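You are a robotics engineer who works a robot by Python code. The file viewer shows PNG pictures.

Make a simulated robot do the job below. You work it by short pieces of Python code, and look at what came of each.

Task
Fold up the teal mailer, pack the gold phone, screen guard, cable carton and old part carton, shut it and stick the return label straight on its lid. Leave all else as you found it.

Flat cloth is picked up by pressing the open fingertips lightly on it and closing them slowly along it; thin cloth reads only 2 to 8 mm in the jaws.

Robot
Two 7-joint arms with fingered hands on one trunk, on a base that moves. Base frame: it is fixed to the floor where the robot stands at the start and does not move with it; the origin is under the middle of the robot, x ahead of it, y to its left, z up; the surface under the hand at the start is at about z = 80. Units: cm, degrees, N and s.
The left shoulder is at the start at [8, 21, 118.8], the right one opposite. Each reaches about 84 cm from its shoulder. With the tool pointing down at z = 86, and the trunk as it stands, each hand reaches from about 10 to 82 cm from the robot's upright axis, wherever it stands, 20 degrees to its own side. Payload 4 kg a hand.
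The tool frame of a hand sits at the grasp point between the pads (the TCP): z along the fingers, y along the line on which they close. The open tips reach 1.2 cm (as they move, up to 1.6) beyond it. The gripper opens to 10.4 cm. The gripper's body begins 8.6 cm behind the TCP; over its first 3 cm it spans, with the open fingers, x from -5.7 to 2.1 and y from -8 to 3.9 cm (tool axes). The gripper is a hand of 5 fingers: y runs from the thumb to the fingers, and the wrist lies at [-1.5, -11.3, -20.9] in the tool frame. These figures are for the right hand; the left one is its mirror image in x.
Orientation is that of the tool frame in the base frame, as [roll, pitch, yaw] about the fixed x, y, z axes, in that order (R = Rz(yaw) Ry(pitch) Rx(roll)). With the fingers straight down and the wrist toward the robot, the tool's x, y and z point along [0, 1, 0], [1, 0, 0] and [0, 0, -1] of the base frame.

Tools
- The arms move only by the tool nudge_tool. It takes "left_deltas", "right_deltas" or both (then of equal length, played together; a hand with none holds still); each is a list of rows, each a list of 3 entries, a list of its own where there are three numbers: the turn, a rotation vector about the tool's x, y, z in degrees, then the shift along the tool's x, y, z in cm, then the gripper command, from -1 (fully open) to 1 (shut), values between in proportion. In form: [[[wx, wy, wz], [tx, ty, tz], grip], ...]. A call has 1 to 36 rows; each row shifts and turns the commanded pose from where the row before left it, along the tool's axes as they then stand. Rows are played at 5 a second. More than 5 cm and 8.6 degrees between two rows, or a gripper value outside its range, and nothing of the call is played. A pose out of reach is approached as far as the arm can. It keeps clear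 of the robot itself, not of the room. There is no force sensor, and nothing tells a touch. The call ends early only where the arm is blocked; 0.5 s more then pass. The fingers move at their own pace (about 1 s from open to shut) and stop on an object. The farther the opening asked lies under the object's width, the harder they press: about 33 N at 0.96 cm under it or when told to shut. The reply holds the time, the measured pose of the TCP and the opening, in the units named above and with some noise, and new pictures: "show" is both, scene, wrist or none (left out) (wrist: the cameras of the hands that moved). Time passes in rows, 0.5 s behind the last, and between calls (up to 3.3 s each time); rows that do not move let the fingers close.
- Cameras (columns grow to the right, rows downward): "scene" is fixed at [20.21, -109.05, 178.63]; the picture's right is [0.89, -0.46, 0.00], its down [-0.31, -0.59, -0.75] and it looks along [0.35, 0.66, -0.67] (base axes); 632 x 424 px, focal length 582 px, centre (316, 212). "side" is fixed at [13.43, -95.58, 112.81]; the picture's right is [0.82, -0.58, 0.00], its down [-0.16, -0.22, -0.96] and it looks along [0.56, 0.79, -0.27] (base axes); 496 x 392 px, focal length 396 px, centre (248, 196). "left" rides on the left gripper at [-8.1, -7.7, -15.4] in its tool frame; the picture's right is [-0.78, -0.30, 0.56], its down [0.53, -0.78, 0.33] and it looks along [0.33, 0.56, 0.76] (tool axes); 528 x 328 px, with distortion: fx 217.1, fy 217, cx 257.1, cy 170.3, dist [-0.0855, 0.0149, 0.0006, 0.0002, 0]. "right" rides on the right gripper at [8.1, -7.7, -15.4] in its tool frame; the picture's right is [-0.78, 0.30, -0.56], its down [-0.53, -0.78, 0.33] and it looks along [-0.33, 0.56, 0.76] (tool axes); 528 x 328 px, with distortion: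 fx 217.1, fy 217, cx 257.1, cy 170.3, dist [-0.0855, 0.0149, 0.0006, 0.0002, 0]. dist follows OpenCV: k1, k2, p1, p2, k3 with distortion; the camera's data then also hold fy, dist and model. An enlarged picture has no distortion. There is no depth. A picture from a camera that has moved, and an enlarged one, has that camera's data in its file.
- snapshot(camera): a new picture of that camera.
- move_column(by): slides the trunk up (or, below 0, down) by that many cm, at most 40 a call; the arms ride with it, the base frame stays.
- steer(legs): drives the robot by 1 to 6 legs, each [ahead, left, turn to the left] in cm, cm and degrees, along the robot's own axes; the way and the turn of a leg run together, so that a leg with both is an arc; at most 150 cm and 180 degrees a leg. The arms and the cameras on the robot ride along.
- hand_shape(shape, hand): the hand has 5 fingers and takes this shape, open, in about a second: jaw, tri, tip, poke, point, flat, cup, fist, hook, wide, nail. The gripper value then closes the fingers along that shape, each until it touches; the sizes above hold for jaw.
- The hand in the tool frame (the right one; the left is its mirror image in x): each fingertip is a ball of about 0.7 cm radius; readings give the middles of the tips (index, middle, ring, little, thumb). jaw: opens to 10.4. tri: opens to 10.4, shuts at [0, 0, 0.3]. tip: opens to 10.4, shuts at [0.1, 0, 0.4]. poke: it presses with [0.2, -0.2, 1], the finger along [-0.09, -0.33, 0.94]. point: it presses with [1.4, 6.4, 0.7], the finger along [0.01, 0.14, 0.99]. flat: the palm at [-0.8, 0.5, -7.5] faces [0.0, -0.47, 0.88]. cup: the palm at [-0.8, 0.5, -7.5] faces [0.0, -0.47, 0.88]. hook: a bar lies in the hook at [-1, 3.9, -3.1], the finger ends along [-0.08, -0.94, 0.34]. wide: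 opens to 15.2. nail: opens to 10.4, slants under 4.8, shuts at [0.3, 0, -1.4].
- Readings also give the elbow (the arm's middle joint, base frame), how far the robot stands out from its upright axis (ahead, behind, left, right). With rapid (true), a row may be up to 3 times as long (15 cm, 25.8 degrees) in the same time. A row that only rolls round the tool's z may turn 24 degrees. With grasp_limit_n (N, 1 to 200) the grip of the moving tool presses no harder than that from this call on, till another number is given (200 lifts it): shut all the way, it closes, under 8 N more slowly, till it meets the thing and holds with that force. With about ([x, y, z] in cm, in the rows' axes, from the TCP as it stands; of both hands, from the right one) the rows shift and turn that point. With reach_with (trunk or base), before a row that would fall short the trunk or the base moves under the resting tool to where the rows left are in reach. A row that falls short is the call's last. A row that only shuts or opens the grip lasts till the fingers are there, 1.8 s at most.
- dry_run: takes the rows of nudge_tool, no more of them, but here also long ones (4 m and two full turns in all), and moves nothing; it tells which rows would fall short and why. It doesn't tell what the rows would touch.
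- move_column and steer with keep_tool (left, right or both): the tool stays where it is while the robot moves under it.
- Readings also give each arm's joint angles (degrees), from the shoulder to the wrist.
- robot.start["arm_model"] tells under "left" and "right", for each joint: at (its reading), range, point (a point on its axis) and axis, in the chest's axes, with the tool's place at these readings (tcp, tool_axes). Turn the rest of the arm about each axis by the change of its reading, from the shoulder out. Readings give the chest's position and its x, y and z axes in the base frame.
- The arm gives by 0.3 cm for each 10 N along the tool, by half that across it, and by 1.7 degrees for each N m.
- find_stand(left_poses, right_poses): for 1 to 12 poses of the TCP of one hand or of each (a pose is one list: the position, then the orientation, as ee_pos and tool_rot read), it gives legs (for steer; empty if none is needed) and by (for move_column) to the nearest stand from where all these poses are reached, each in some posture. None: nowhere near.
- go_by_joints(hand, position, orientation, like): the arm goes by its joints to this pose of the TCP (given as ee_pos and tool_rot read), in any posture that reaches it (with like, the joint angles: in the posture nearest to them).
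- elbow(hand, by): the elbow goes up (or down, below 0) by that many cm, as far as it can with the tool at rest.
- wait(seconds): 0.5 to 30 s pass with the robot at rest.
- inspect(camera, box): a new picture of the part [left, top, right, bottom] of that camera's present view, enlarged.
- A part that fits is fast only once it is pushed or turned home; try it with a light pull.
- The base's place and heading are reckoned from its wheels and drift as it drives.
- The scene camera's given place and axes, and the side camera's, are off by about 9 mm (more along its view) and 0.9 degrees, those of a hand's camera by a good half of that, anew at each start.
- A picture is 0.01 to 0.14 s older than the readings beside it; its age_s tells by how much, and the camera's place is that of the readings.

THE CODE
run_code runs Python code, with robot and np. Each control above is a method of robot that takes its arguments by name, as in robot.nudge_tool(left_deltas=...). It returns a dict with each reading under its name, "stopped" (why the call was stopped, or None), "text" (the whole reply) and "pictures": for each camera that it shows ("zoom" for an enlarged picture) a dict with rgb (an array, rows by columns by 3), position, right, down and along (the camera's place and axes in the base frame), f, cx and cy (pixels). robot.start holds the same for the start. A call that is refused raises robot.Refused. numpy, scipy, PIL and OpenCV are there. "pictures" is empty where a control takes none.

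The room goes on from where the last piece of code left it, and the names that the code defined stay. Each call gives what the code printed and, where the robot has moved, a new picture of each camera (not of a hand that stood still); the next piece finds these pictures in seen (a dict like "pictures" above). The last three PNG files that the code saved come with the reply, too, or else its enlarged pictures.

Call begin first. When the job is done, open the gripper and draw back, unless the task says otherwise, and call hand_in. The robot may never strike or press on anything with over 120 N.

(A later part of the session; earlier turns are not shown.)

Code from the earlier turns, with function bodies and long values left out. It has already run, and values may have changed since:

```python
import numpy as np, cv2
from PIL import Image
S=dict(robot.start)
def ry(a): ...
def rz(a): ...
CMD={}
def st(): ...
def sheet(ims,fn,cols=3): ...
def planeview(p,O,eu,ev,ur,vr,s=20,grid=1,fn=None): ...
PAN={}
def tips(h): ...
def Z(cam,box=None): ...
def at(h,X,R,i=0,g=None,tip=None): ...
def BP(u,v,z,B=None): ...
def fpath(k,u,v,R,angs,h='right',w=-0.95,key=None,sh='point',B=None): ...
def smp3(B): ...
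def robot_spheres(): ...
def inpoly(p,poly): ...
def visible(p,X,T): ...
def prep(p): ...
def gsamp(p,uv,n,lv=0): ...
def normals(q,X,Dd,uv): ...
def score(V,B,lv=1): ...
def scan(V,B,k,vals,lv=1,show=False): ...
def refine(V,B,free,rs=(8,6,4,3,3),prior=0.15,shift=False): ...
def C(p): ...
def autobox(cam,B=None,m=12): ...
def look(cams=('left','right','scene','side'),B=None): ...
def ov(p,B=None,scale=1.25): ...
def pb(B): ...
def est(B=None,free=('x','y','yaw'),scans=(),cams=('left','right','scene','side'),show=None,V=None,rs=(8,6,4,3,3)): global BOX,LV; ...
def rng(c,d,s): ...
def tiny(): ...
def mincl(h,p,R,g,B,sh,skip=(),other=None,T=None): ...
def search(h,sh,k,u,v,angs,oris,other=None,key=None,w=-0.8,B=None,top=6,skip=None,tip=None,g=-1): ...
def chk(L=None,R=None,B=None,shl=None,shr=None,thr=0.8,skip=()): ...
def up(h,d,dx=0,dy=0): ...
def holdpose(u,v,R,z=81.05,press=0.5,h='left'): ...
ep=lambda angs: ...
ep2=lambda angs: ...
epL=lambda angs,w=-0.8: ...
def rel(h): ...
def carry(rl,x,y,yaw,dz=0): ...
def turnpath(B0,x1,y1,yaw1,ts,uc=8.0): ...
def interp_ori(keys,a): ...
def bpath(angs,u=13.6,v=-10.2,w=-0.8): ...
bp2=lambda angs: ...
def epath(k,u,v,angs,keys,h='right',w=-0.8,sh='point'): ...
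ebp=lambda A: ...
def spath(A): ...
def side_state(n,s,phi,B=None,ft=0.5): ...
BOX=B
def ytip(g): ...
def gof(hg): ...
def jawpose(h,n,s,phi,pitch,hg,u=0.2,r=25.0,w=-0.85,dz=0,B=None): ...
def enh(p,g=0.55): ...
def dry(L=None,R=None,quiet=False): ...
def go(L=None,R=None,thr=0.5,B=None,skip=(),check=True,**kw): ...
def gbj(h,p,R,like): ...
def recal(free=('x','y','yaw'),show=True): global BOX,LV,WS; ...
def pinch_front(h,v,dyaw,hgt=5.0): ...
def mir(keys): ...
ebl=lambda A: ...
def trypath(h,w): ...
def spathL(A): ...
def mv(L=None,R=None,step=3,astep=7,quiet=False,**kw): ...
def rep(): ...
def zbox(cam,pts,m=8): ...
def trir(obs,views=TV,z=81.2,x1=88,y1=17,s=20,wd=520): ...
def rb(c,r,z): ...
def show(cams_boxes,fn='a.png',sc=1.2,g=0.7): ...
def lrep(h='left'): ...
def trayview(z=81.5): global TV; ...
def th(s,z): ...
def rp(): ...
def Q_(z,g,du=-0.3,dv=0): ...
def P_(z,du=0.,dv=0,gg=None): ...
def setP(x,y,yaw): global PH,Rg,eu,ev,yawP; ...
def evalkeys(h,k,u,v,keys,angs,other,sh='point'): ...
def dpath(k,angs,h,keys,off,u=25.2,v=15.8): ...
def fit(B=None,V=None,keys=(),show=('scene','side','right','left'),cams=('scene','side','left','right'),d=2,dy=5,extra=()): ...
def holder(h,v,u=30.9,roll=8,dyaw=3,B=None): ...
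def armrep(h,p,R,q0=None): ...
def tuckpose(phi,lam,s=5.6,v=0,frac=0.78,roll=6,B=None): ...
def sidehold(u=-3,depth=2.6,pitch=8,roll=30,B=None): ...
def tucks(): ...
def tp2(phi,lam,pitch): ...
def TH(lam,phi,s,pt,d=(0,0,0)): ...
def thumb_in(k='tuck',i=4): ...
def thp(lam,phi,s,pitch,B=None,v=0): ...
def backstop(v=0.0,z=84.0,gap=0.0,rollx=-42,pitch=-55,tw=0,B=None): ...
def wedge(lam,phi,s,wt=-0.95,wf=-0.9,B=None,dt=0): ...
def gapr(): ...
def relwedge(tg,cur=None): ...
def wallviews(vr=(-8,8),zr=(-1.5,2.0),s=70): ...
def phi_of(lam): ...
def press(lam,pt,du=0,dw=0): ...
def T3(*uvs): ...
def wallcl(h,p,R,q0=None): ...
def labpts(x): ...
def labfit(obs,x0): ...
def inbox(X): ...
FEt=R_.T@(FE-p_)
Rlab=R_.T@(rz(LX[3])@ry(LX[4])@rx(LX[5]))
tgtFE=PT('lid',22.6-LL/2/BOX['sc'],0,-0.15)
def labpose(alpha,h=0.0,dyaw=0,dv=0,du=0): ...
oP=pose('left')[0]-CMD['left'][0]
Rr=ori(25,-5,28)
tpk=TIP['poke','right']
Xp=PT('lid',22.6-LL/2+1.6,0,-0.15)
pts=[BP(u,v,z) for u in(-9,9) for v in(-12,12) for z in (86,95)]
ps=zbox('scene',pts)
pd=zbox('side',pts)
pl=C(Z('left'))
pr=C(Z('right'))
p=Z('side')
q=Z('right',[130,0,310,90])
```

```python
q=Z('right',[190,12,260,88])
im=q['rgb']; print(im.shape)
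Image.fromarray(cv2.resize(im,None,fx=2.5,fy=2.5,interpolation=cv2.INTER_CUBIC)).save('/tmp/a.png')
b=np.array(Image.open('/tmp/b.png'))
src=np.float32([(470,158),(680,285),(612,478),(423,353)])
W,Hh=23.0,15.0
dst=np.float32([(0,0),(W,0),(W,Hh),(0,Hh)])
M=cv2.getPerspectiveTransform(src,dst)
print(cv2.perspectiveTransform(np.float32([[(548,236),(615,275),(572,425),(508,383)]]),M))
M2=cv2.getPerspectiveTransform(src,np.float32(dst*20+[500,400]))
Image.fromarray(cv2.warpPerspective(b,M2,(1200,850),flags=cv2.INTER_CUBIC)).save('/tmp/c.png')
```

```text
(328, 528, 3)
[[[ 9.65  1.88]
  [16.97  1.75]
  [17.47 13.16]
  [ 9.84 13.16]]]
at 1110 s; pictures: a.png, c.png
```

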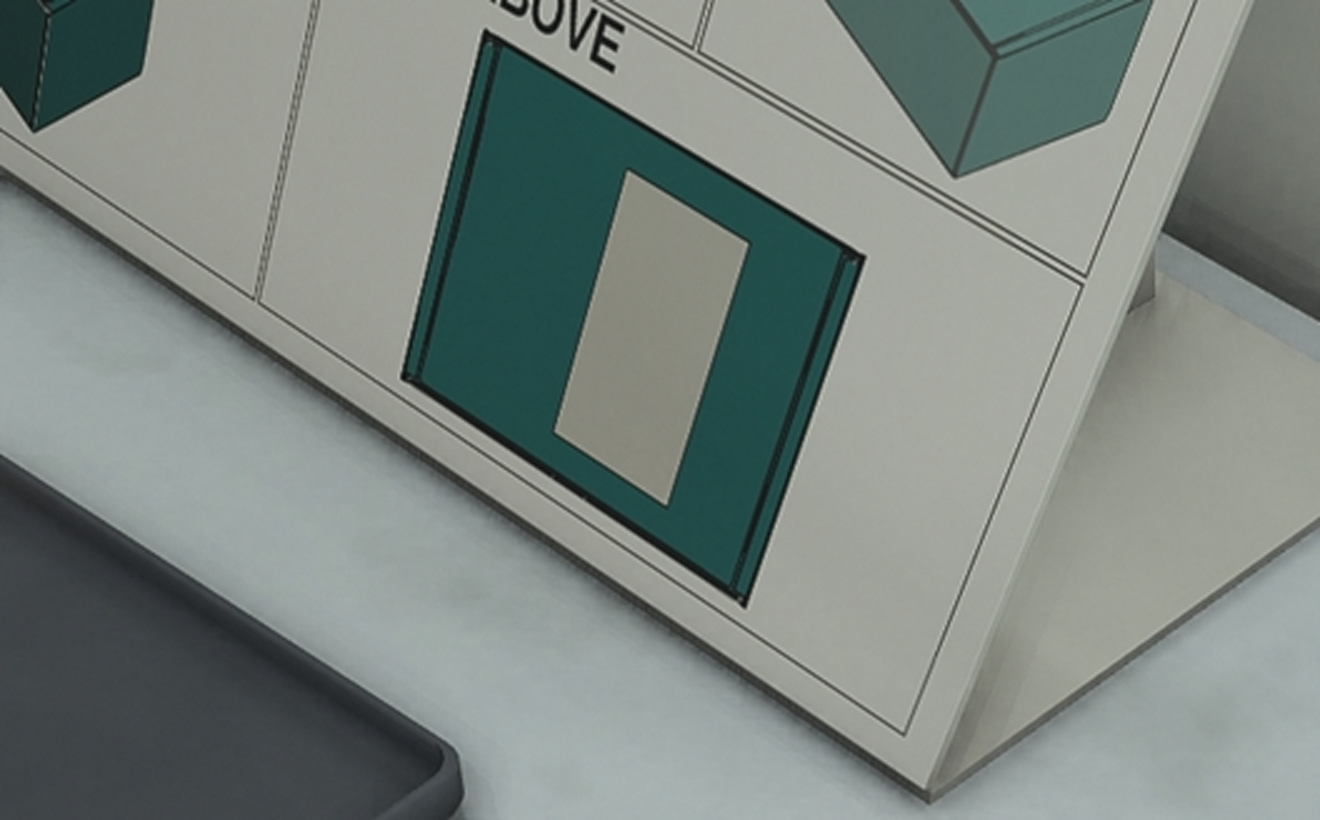

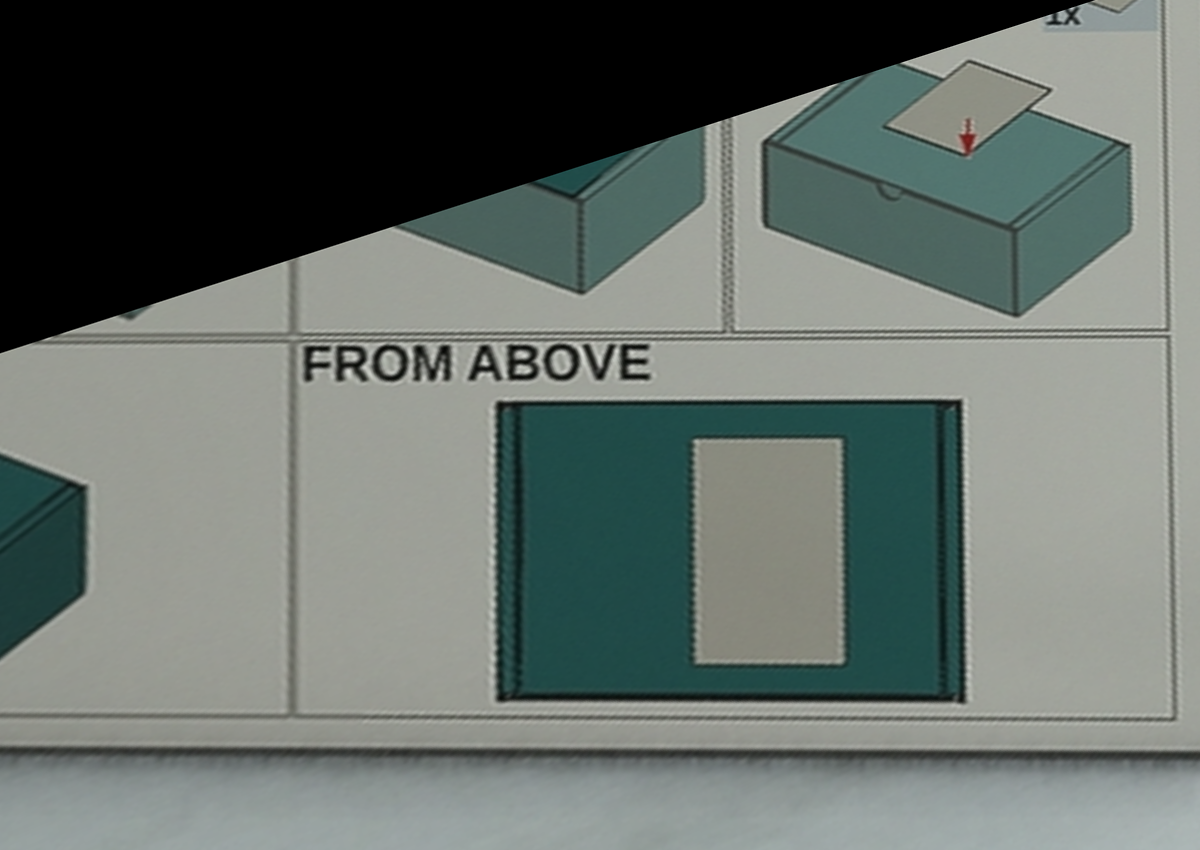

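```python
a=np.array(Image.open('/tmp/a.png'))
src=np.float32([(485,30),(866,257),(746,607),(402,376)])
M=cv2.getPerspectiveTransform(src,dst)
print(cv2.perspectiveTransform(np.float32([[(627,170),(749,242),(668,507),(553,432)]]),M))
M2=cv2.getPerspectiveTransform(src,np.float32(dst*40+[40,40]))
Image.fromarray(cv2.warpPerspective(a,M2,(1000,680),flags=cv2.INTER_CUBIC)).save('/tmp/c.png')
try: print(PAN)
except Exception as e: print(e)
```

```text
[[[ 9.76  1.9 ]
  [17.12  1.84]
  [17.24 13.18]
  [ 9.74 13.23]]]
{'base': (None, None, None, [(-7.6, -11.7), (7.6, -11.7), (7.6, 11.7), (-7.6, 11.7)]), 'F': ('base', (-7.6, 0), (-1, 0), [(-7.6, -11.4), (-7.6, 11.4), (-15.2, 11.4), (np.float64(-15.2), np.float64(1.1)), (np.float64(-14.649999999999999), np.float64(0.9526279441628827)), (np.float64(-14.247372055837117), np.float64(0.5500000000000002)), (np.float64(-14.1), np.float64(6.735557395310444e-17)), (np.float64(-14.247372055837117), np.float64(-0.5499999999999998)), (np.float64(-14.649999999999999), np.float64(-0.9526279441628824)), (np.float64(-15.2), np.float64(-1.1)), (-15.2, -11.4)]), 'B': ('base', (7.6, 0), (1, 0), [(7.6, -11.4), (15.2, -11.4), (15.2, 11.4), (7.6, 11.4)]), 'lid': ('B', (15.2, 0), (1, 0), [(15.2, -10.7), (30, -10.7), (30, 10.7), (15.2, 10.7)]), 'tuck': ('lid', (30, 0), (1, 0), [(30, 10.15), (np.float64(34.849999999999994), np.float64(10.15)), (np.float64(35.69190355120319), np.float64(9.982534971524831)), (np.float64(36.405634918610396), np.float64(9.505634918610404)), (np.float64(36.88253497152483), np.float64(8.791903551203198)), (np.float64(37.05), np.float64(7.95)), (np.float64(37.05), np.float64(-7.95)), (np.float64(36.88253497152483), np.float64(-8.791903551203198)), (np.float64(36.405634918610396), np.float64(-9.505634918610404)), (np.float64(35.69190355120319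), np.float64(-9.982534971524831)), (np.float64(34.849999999999994), np.float64(-10.15)), (30, -10.15)]), 'eFL': ('F', (0, 11.4), (0, 1), [(-7.85, 11.4), (-7.85, 18.1), (-8.3, 18.5), (-13.35, 18.5), (-14.65, 16), (-15.0, 11.4)]), 'eBL': ('B', (0, 11.4), (0, 1), [(7.85, 11.4), (7.85, 18.1), (8.3, 18.5), (13.35, 18.5), (14.65, 16), (15.0, 11.4)]), 'SL': ('base', (0, 11.7), (0, 1), [(-7.65, 11.7), (7.65, 11.7), (7.65, 19.2), (-7.65, 19.2)]), 'TL': ('SL', (0, 19.2), (0, 1), [(-7.25, 19.2), (7.25, 19.2), (7.25, 19.85), (-7.25, 19.85)]), 'IL': ('TL', (0, 19.85), (0, 1), [(-7.25, 19.85), (7.25, 19.85), (7, 27.4), (5.4, 27.4), (5.2, 27.75), (2.7, 27.75), (2.5, 27.4), (-2.5, 27.4), (-2.7, 27.75), (-5.2, 27.75), (-5.4, 27.4), (-7, 27.4)]), 'DL': ('lid', (0, 10.7), (0, 1), [(15.4, 10.7), (15.75, 12.3), (16.8, 13.7), (18.8, 15.5), (21.5, 17.3), (26.8, 17.3), (29.2, 10.7)]), 'eFR': ('F', (0, -11.4), (0, -1), [(-7.85, -11.4), (-7.85, -18.1), (-8.3, -18.5), (-13.35, -18.5), (-14.65, -16), (-15.0, -11.4)]), 'eBR': ('B', (0, -11.4), (0, -1), [(7.85, -11.4), (7.85, -18.1), (8.3, -18.5), (13.35, -18.5), (14.65, -16), (15.0, -11.4)]), 'SR': ('base', (0, -11.7), (0, -1), [(-7.65, -11.7), (7.65, -11.7), (7.65, -19.2), (-7.65, -19.2)]), 'TR': ('SR', (0, -19.2), (0, -1), [(-7.25, -19.2), (7.25, -19.2), (7.25, -19.85), (-7.25, -19.85)]), 'IR': ('TR', (0, -19.85), (0, -1), [(-7.25, -19.85), (7.25, -19.85), (7, -27.4), (5.4, -27.4), (5.2, -27.75), (2.7, -27.75), (2.5, -27.4), (-2.5, -27.4), (-2.7, -27.75), (-5.2, -27.75), (-5.4, -27.4), (-7, -27.4)]), 'DR': ('lid', (0, -10.7), (0, -1), [(15.4, -10.7), (15.75, -12.3), (16.8, -13.7), (18.8, -15.5), (21.5, -17.3), (26.8, -17.3), (29.2, -10.7)])}
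at 1110 s; pictures: c.png
```

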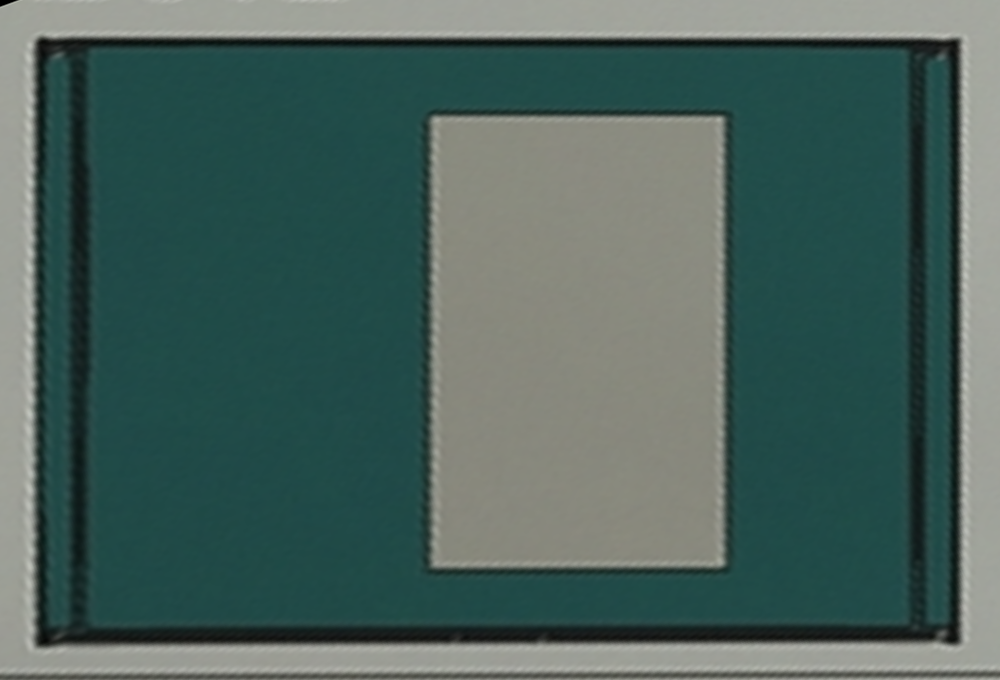

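```python
def LP(alpha,h,dyaw=-1.0,dv=-2.0,du=0.0):
    p,R,g=labpose(alpha,h,dyaw,dv,du); return (p-oP,R,1)
print(CMD['left'][0], LP(30,0.7,0,0)[0], LP(30,0.7)[0])
Xp=Xp+rz(BOX['yaw'])@[0,-2.0,0]
mv(L=[LP(30,0.75)],R=[(CMD['right'][0]+[0,-2,0],CMD['right'][1],None)],step=0.6,astep=2)
robot.wait(seconds=0.5)
pts=[BP(u,v,z) for u in(-9,9) for v in(-12,12) for z in (86,95)]
ps=zbox('scene',pts); pd=zbox('side',pts)
pl=C(Z('left')); pr=C(Z('right'))
sheet([ps['rgb'],pd['rgb'],pl['rgb'],pr['rgb']],'/tmp/a.png',2)
```

```text
[ 59.11 -30.12  93.7 ] [ 59.11 -30.15  93.6 ] [ 59.06 -32.    93.6 ]
left tri [ 58.79 -32.16  93.46] [113.8   1.2  88.1] op 0.2 err [-0.27 -0.16 -0.19] [-0.1 -0.  -0.2] q [-21  20 -46  51  77  67 -55] elb [ 19  -6 102]
right poke [ 67.29 -34.72  93.89] [-174.2  -28.2  112.4] op 0.0 err [ 0.15  0.1  -0.04] [0.2 0.2 0.1] q [ 21  54 -44  46  68 -64 -13] elb [ 32 -55 112]
at 1111 s; pictures: scene, right, left, side, a.png
```

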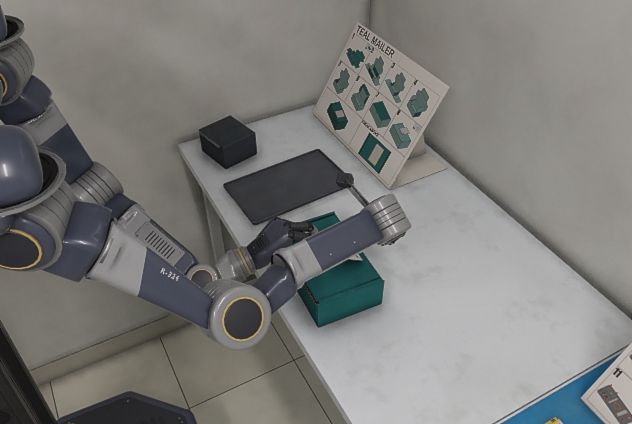

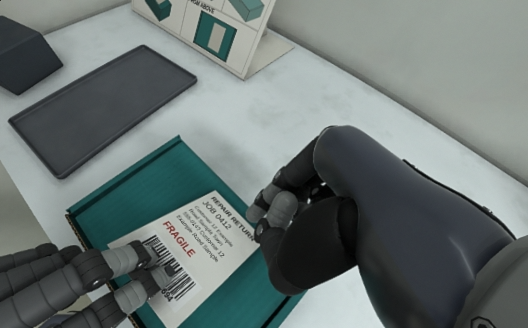

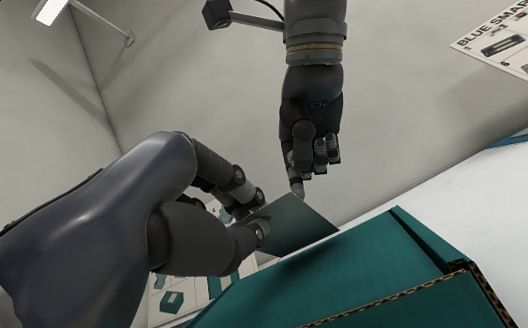

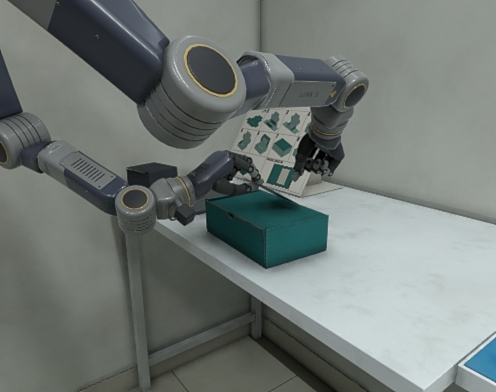

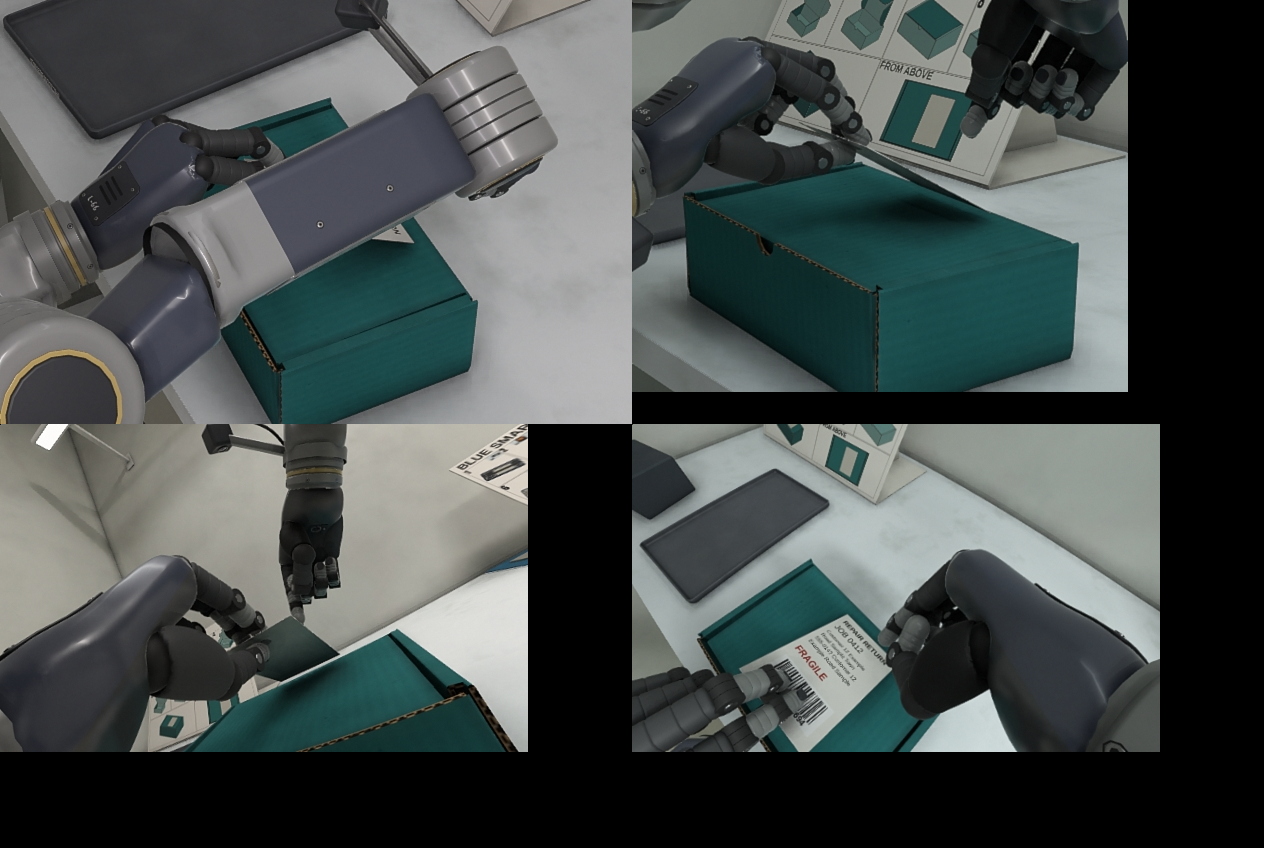

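```python
pz=C(Z('right',[50,120,330,328]))
eu=rz(BOX['yaw'])@[1,0,0]; ev=rz(BOX['yaw'])@[0,1,0]
i1=planeview(pz,BP(0,0,87.85),eu,ev,(-9,10),(-13,13),s=40,grid=1)
Image.fromarray(i1).save('/tmp/a.png')
Image.fromarray(cv2.resize(pz['rgb'],None,fx=2,fy=2,interpolation=cv2.INTER_CUBIC)).save('/tmp/b.png')
```

```text
at 1111 s; pictures: a.png, b.png
```

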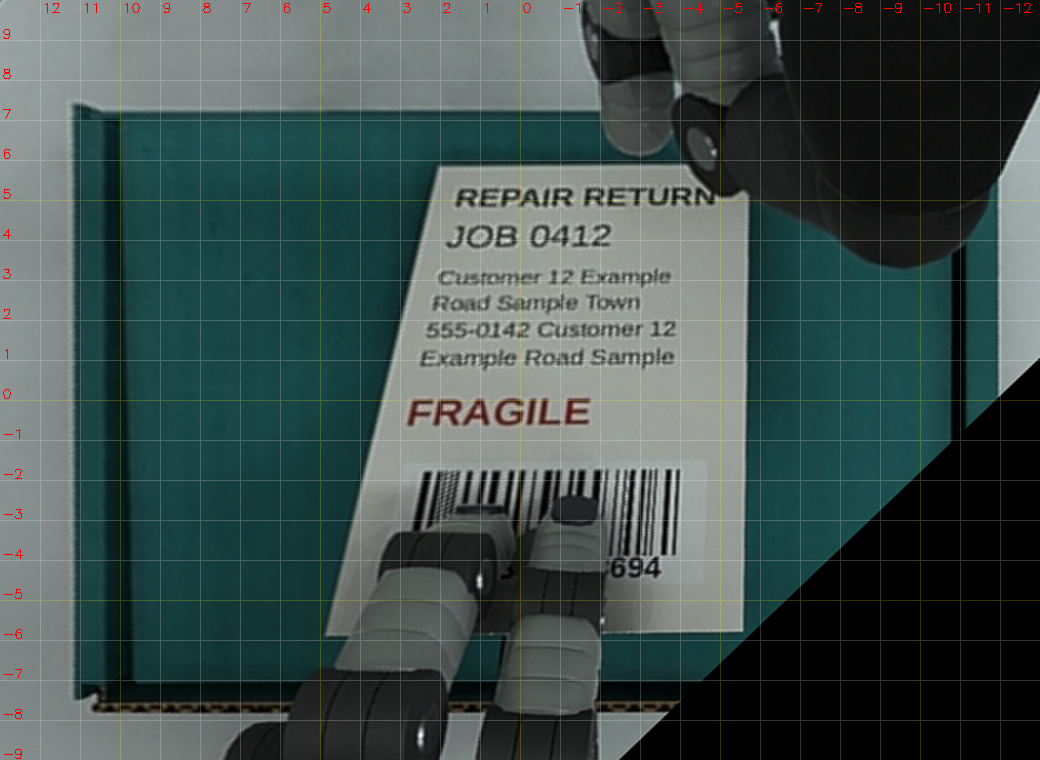

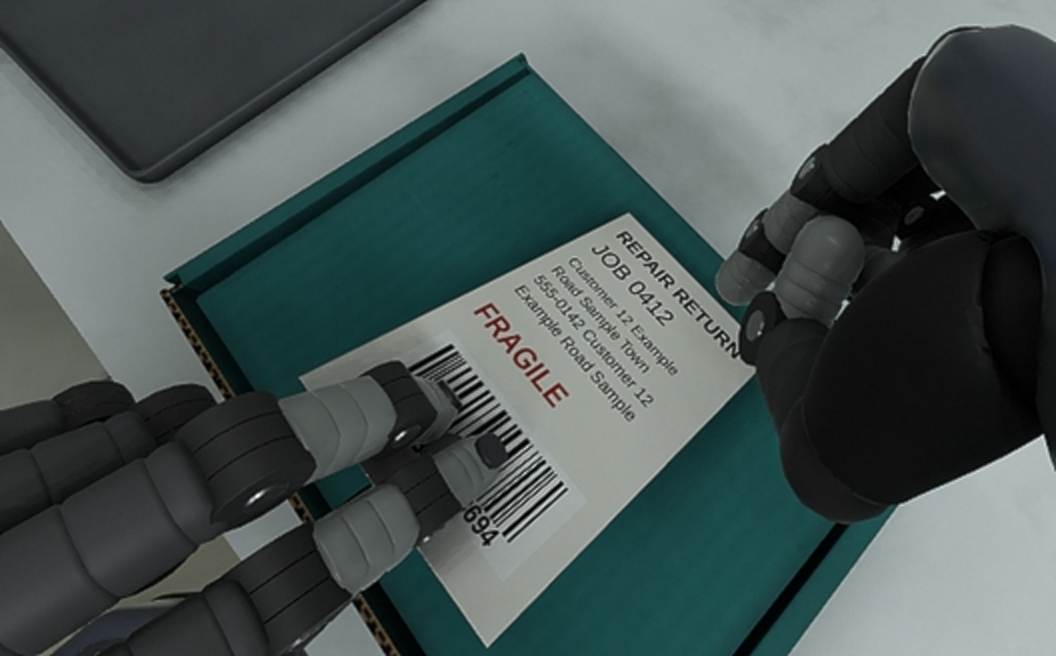

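```python
def LP(alpha,h,dyaw=-1.5,dv=-2.3,du=-0.05):
    p,R,g=labpose(alpha,h,dyaw,dv,du); return (p-oP,R,1)
Xp=Xp+rz(BOX['yaw'])@[-0.05,-0.3,0]
mv(L=[LP(30,0.75)],step=0.3,astep=1)
mv(L=[LP(30,0.35)],step=0.15,astep=1)
def look4(fn='/tmp/a.png'):
    global ps,pd,pl,pr
    pts=[BP(u,v,z) for u in(-9,8) for v in(-7,3) for z in (87,94)]
    ps=zbox('scene',pts); pd=zbox('side',pts)
    pl=C(Z('left',[170,140,400,328])); pr=C(Z('right',[50,120,330,328]))
    sheet([ps['rgb'],pd['rgb'],pl['rgb'],pr['rgb']],fn,2)
look4()
```

```text
left tri [ 58.7  -32.3   93.43] [113.9   1.2  87.9] op 0.19 err [-0.3  -0.08 -0.22] [-0.1  0.1  0.1] q [-21  20 -46  51  77  67 -55] elb [ 18  -6 102]
right poke [ 67.28 -34.68  93.91] [-174.2  -28.2  112.4] op 0.0 err [ 0.14  0.14 -0.02] [0.2 0.2 0.1] q [ 21  54 -44  46  68 -64 -13] elb [ 31 -55 112]
left tri [ 58.67 -32.32  92.98] [113.9   1.3  87.4] op 0.15 err [-0.33 -0.1  -0.27] [-0.2  0.1 -0.4] q [-21  20 -46  50  77  67 -54] elb [ 19  -5 102]
right poke [ 67.28 -34.68  93.9 ] [-174.2  -28.2  112.4] op 0.0 err [ 0.14  0.14 -0.03] [0.2 0.2 0.1] q [ 21  54 -44  46  68 -64 -13] elb [ 31 -55 112]
at 1113 s; pictures: scene, left, side, a.png
```

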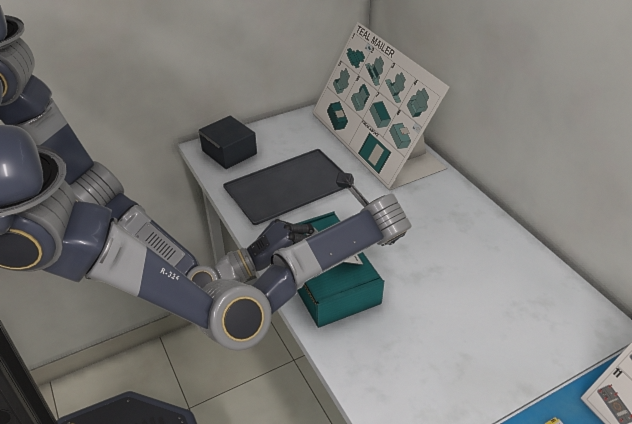

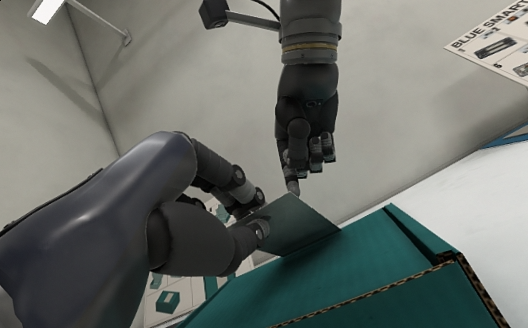

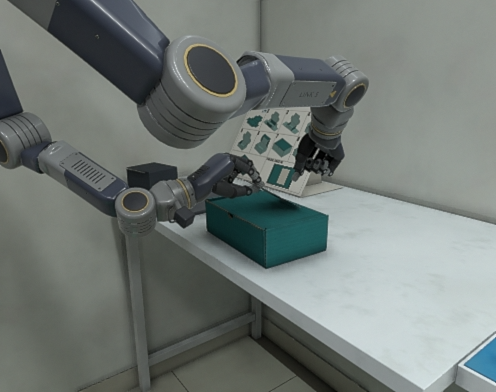

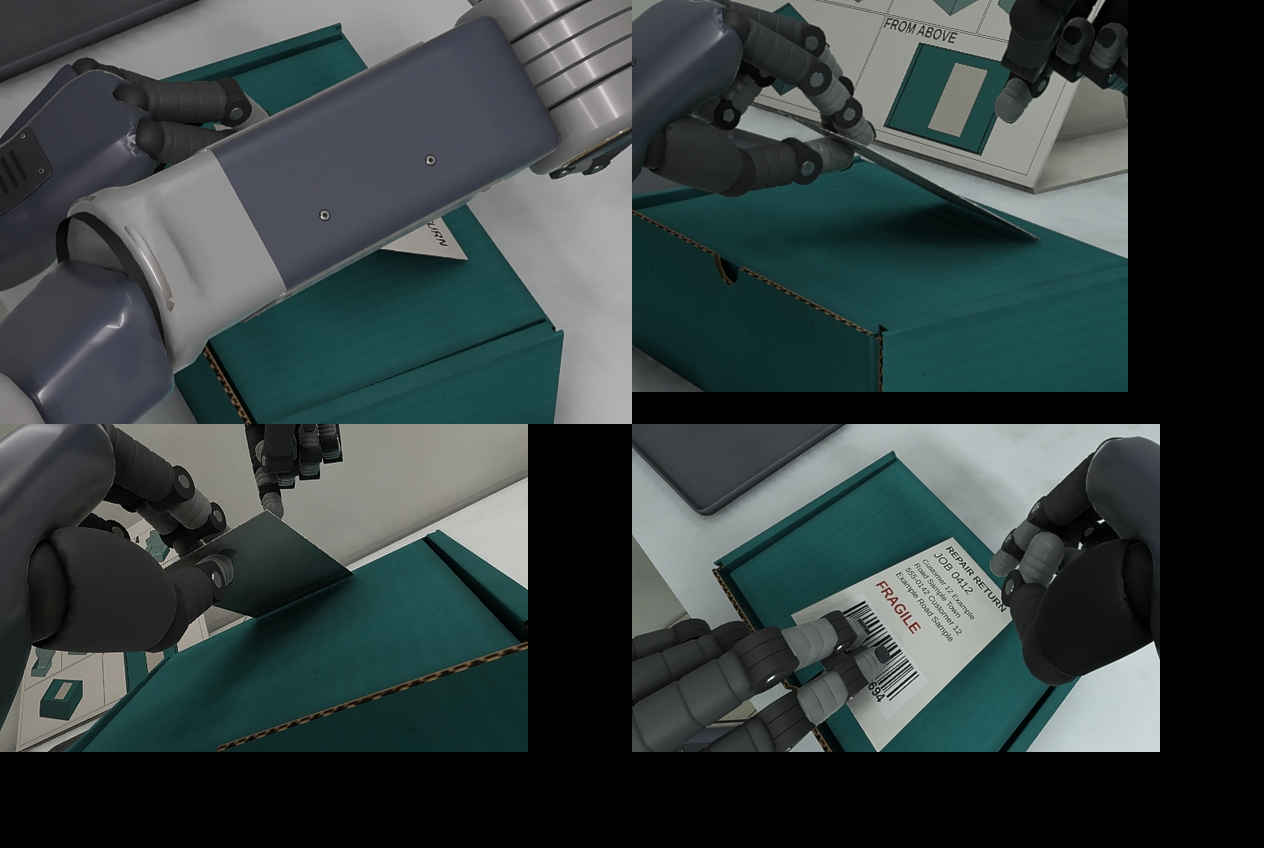

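```python
p0_,R0_,_=LP(30,0.2)
piv_t=np.array([-0.05,-0.35,0.3])  # pinch point in tool frame
piv_t=np.array(S['left_fingertips'])[[0,1]].mean(0)*0.5+np.array(S['left_fingertips'])[4]*0.5
print(piv_t)
def ARC(alpha,dp=0,h=0.2):
    p,R,_=LP(alpha,h); P=p+R@piv_t
    Rh=rz(BOX['yaw'])@ry(-dp)@rz(BOX['yaw']).T@R0_
    return (P-Rh@piv_t,Rh,1)
for al in (30,24,18,15,12):
    for dp in (-5,0,5,10):
        p,R,_=ARC(al,dp)
        print(al,dp,(p+oP).round(2),'pitch',round(np.degrees(np.arccos(-R[2,2])),1),'mis',30-dp-al,mincl('left',p+oP,R,1,BOX,'tri'),mincl('left',p+oP,R,gof(1.3),BOX,'tri'))
```

```text
[ 0.07 -0.03  0.27]
30 -5 [ 58.85 -32.31  92.98] pitch 61.2 mis 5 (3.6, 't1:lid') (3.3, 't1:lid')
30 0 [ 58.83 -32.31  92.96] pitch 66.2 mis 0 (3.1, 't0:F') (3.0, 't1:F')
30 5 [ 58.82 -32.31  92.94] pitch 71.2 mis -5 (2.5, 't0:F') (2.5, 't0:F')
30 10 [ 58.81 -32.31  92.92] pitch 76.2 mis -10 (1.9, 't0:F') (1.9, 't0:F')
24 -5 [ 58.39 -32.29  92.07] pitch 61.2 mis 11 (2.6, 't1:F') (2.4, 't1:lid')
24 0 [ 58.38 -32.29  92.05] pitch 66.2 mis 6 (2.3, 't1:F') (2.0, 't1:F')
24 5 [ 58.37 -32.29  92.02] pitch 71.2 mis 1 (1.9, 't1:F') (1.7, 't1:F')
24 10 [ 58.36 -32.29  92.  ] pitch 76.2 mis -4 (1.4, 't0:F') (1.2, 't1:F')
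18 -5 [ 58.03 -32.27  91.11] pitch 61.2 mis 17 (1.6, 't1:F') (1.4, 't1:F')
18 0 [ 58.02 -32.27  91.09] pitch 66.2 mis 12 (1.3, 't1:F') (1.0, 't1:F')
18 5 [ 58.01 -32.27  91.07] pitch 71.2 mis 7 (0.9, 't1:F') (0.7, 't1:F')
18 10 [ 58.   -32.27  91.04] pitch 76.2 mis 2 (0.5, 't1:F') (0.3, 't1:F')
15 -5 [ 57.89 -32.26  90.62] pitch 61.2 mis 20 (1.1, 't1:F') (0.8, 't1:F')
15 0 [ 57.88 -32.26  90.6 ] pitch 66.2 mis 15 (0.8, 't1:F') (0.5, 't1:F')
15 5 [ 57.87 -32.26  90.57] pitch 71.2 mis 10 (0.4, 't1:F') (0.2, 't1:F')
15 10 [ 57.86 -32.26  90.55] pitch 76.2 mis 5 (0.0, 't1:F') (-0.2, 't1:F')
12 -5 [ 57.78 -32.26  90.12] pitch 61.2 mis 23 (0.6, 't1:F') (0.3, 't1:F')
12 0 [ 57.76 -32.25  90.1 ] pitch 66.2 mis 18 (0.3, 't1:F') (0.0, 't1:F')
12 5 [ 57.75 -32.25  90.07] pitch 71.2 mis 13 (-0.1, 't1:F') (-0.3, 't1:F')
12 10 [ 57.74 -32.25  90.05] pitch 76.2 mis 8 (-0.4, 't1:F') (-0.6, 't1:F')
at 1113 s; pictures: none, as the robot has not moved
```

```python
mv(L=[ARC(a) for a in (30,28,26,24,22)],step=0.2,astep=1)
look4()
def rect(fn='/tmp/b.png',box=[50,120,330,328]):
    global pz
    pz=C(Z('right',box))
    i1=planeview(pz,BP(0,0,87.8),eu,ev,(-9,10),(-13,13),s=40,grid=1)
    Image.fromarray(i1).save(fn)
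rect(); rp()
```

```text
left tri [ 58.04 -32.38  91.82] [113.9   1.3  87.4] op 0.04 err [-0.38 -0.19 -0.05] [-0.2  0.1 -0.4] q [-23  20 -46  47  77  69 -52] elb [ 19  -6 102]
right poke [ 67.28 -34.68  93.91] [-174.2  -28.2  112.4] op 0.0 err [ 0.14  0.14 -0.02] [0.2 0.2 0.1] q [ 21  54 -44  46  68 -64 -13] elb [ 31 -55 112]
[-0.38 -0.19 -0.05] [[58.44, -33.07, 92.08], [58.56, -31.55, 92.15], [58.0, -32.37, 91.21]] [[-0.68, 0.4, 0.29], [0.85, 0.51, 0.3], [0.02, -0.57, 0.21]] op 0.04
at 1115 s; pictures: scene, left, side, a.png, b.png
```

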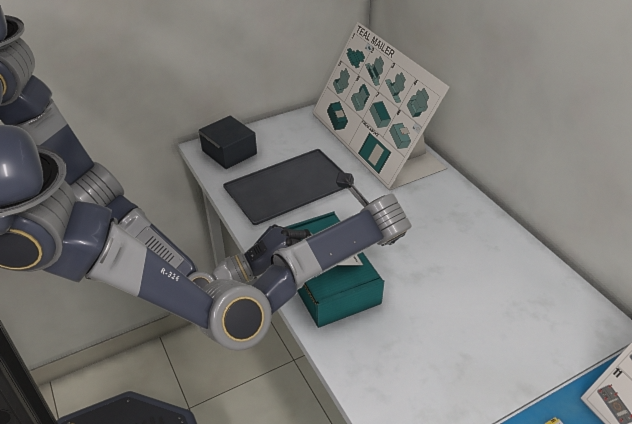

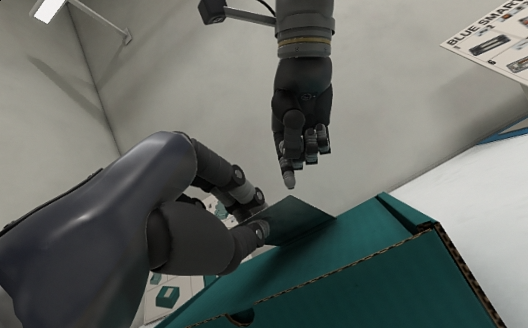

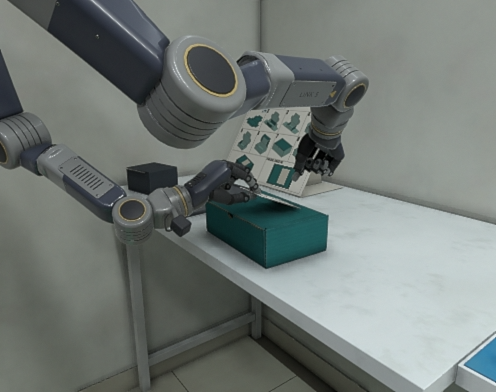

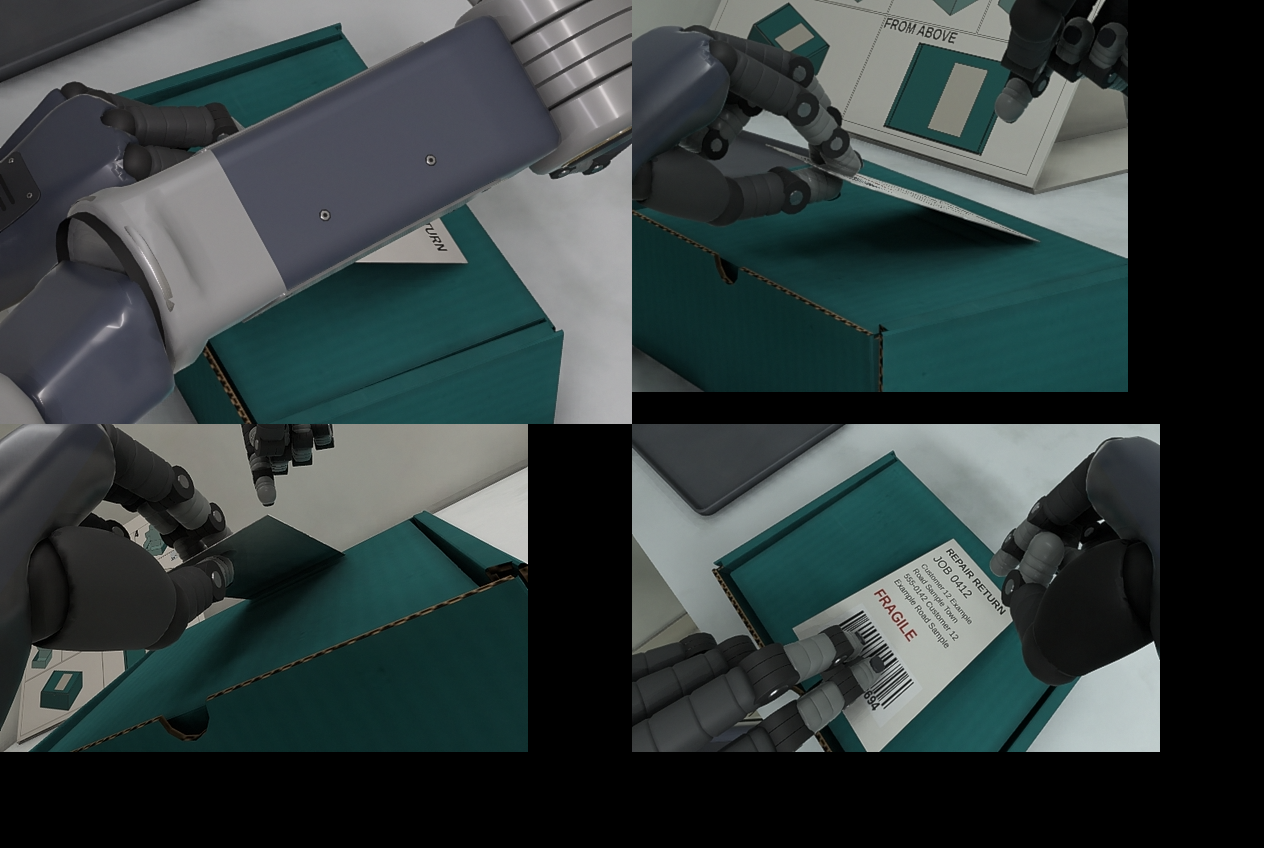

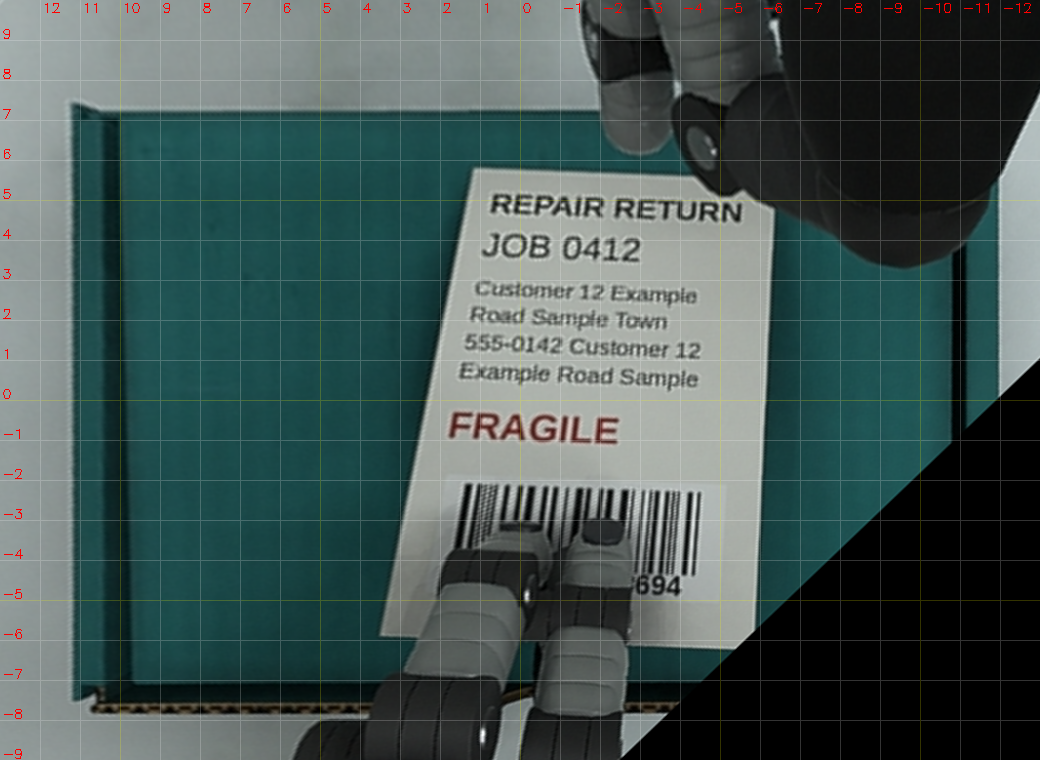

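```python
def ARC(alpha,dp=0,h=0.2,dy=0):
    p,R,_=LP(alpha,h,dyaw=-1.5+dy); P=p+R@piv_t
    Rh=rz(dy)@rz(BOX['yaw'])@ry(-dp)@rz(BOX['yaw']).T@R0_
    return (P-Rh@piv_t,Rh,1)
mv(L=[ARC(22,dy=1),ARC(22,dy=2.0),ARC(20,dy=2.0),ARC(18,dy=2.0)],step=0.15,astep=0.5)
look4(); rect(); rp()
```

```text
left tri [ 57.89 -32.56  91.09] [113.9   1.1  89.5] op 0.0 err [-0.29 -0.05 -0.14] [-0.   0.1 -0.3] q [-27  22 -45  43  80  73 -51] elb [ 20  -7 103]
right poke [ 67.28 -34.68  93.91] [-174.2  -28.2  112.4] op 0.0 err [ 0.14  0.14 -0.02] [0.2 0.2 0.1] q [ 21  54 -44  46  68 -64 -13] elb [ 31 -55 112]
[-0.29 -0.05 -0.14] [[58.43, -33.38, 91.37], [58.38, -31.71, 91.42], [57.85, -32.55, 90.48]] [[-0.82, 0.46, 0.39], [0.85, 0.51, 0.3], [0.02, -0.57, 0.21]] op 0.0
at 1117 s; pictures: scene, left, side, a.png, b.png
```

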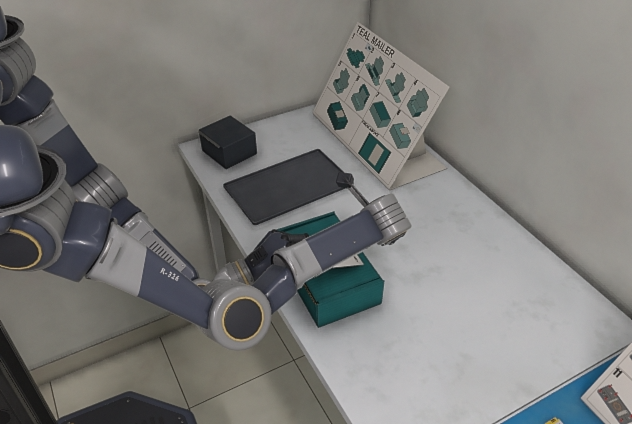

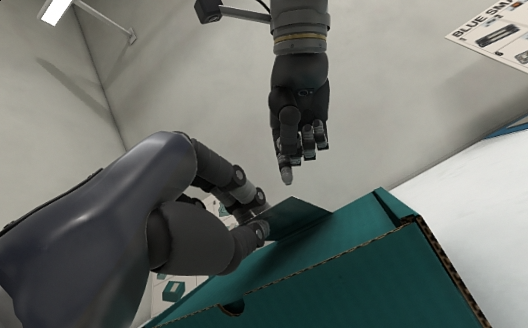

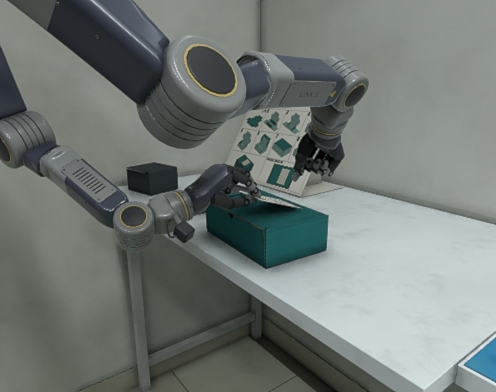

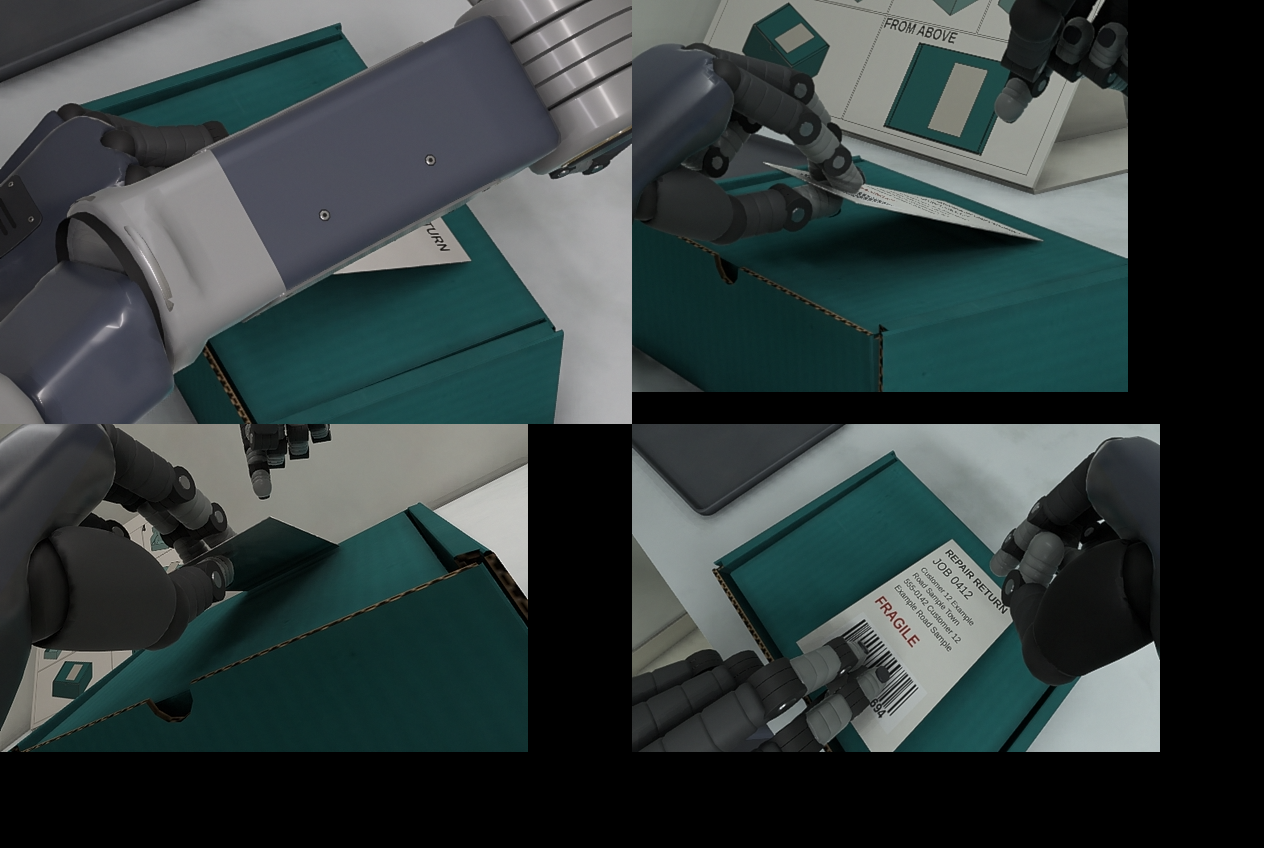

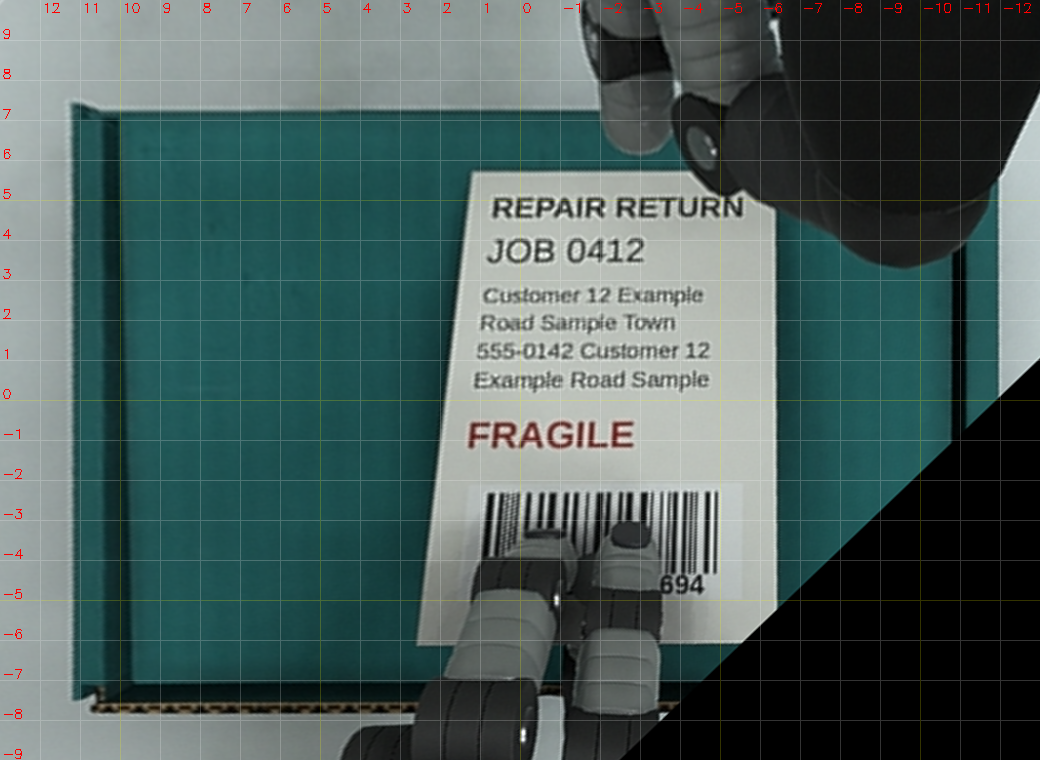

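```python
mv(L=[ARC(16,dp=-1,dy=2.0),ARC(14,dp=-2.5,dy=2.0)],step=0.15,astep=0.5)
look4(); rect(); rp()
print(Xp,inbox(Xp),CMD['right'][0], at('right',Xp+[0,0,6],Rr,tip=tpk)[0], S['right_fingertips'][0])
```

```text
left tri [ 57.7  -32.49  90.54] [116.1   1.4  89.6] op 0.0 err [-0.3   0.02 -0.04] [-0.3 -0.2 -0.2] q [-27  22 -44  45  81  71 -53] elb [ 19  -7 102]
right poke [ 67.27 -34.68  93.92] [-174.2  -28.2  112.4] op 0.0 err [ 0.13  0.14 -0.01] [0.2 0.2 0.1] q [ 21  54 -44  46  68 -64 -13] elb [ 31 -55 112]
[-0.3   0.02 -0.04] [[58.32, -33.3, 90.84], [58.2, -31.64, 90.85], [57.64, -32.48, 89.94]] [[-0.81, 0.53, 0.44], [0.85, 0.51, 0.3], [0.02, -0.57, 0.21]] op 0.0
[ 65.92 -32.72  87.75] [ 4.22 -2.27 87.75] [ 67.14 -34.82  93.93] [ 66.03 -33.12  93.93] [0.14, 0.13, 0.24]
at 1119 s; pictures: scene, left, side, a.png, b.png
```

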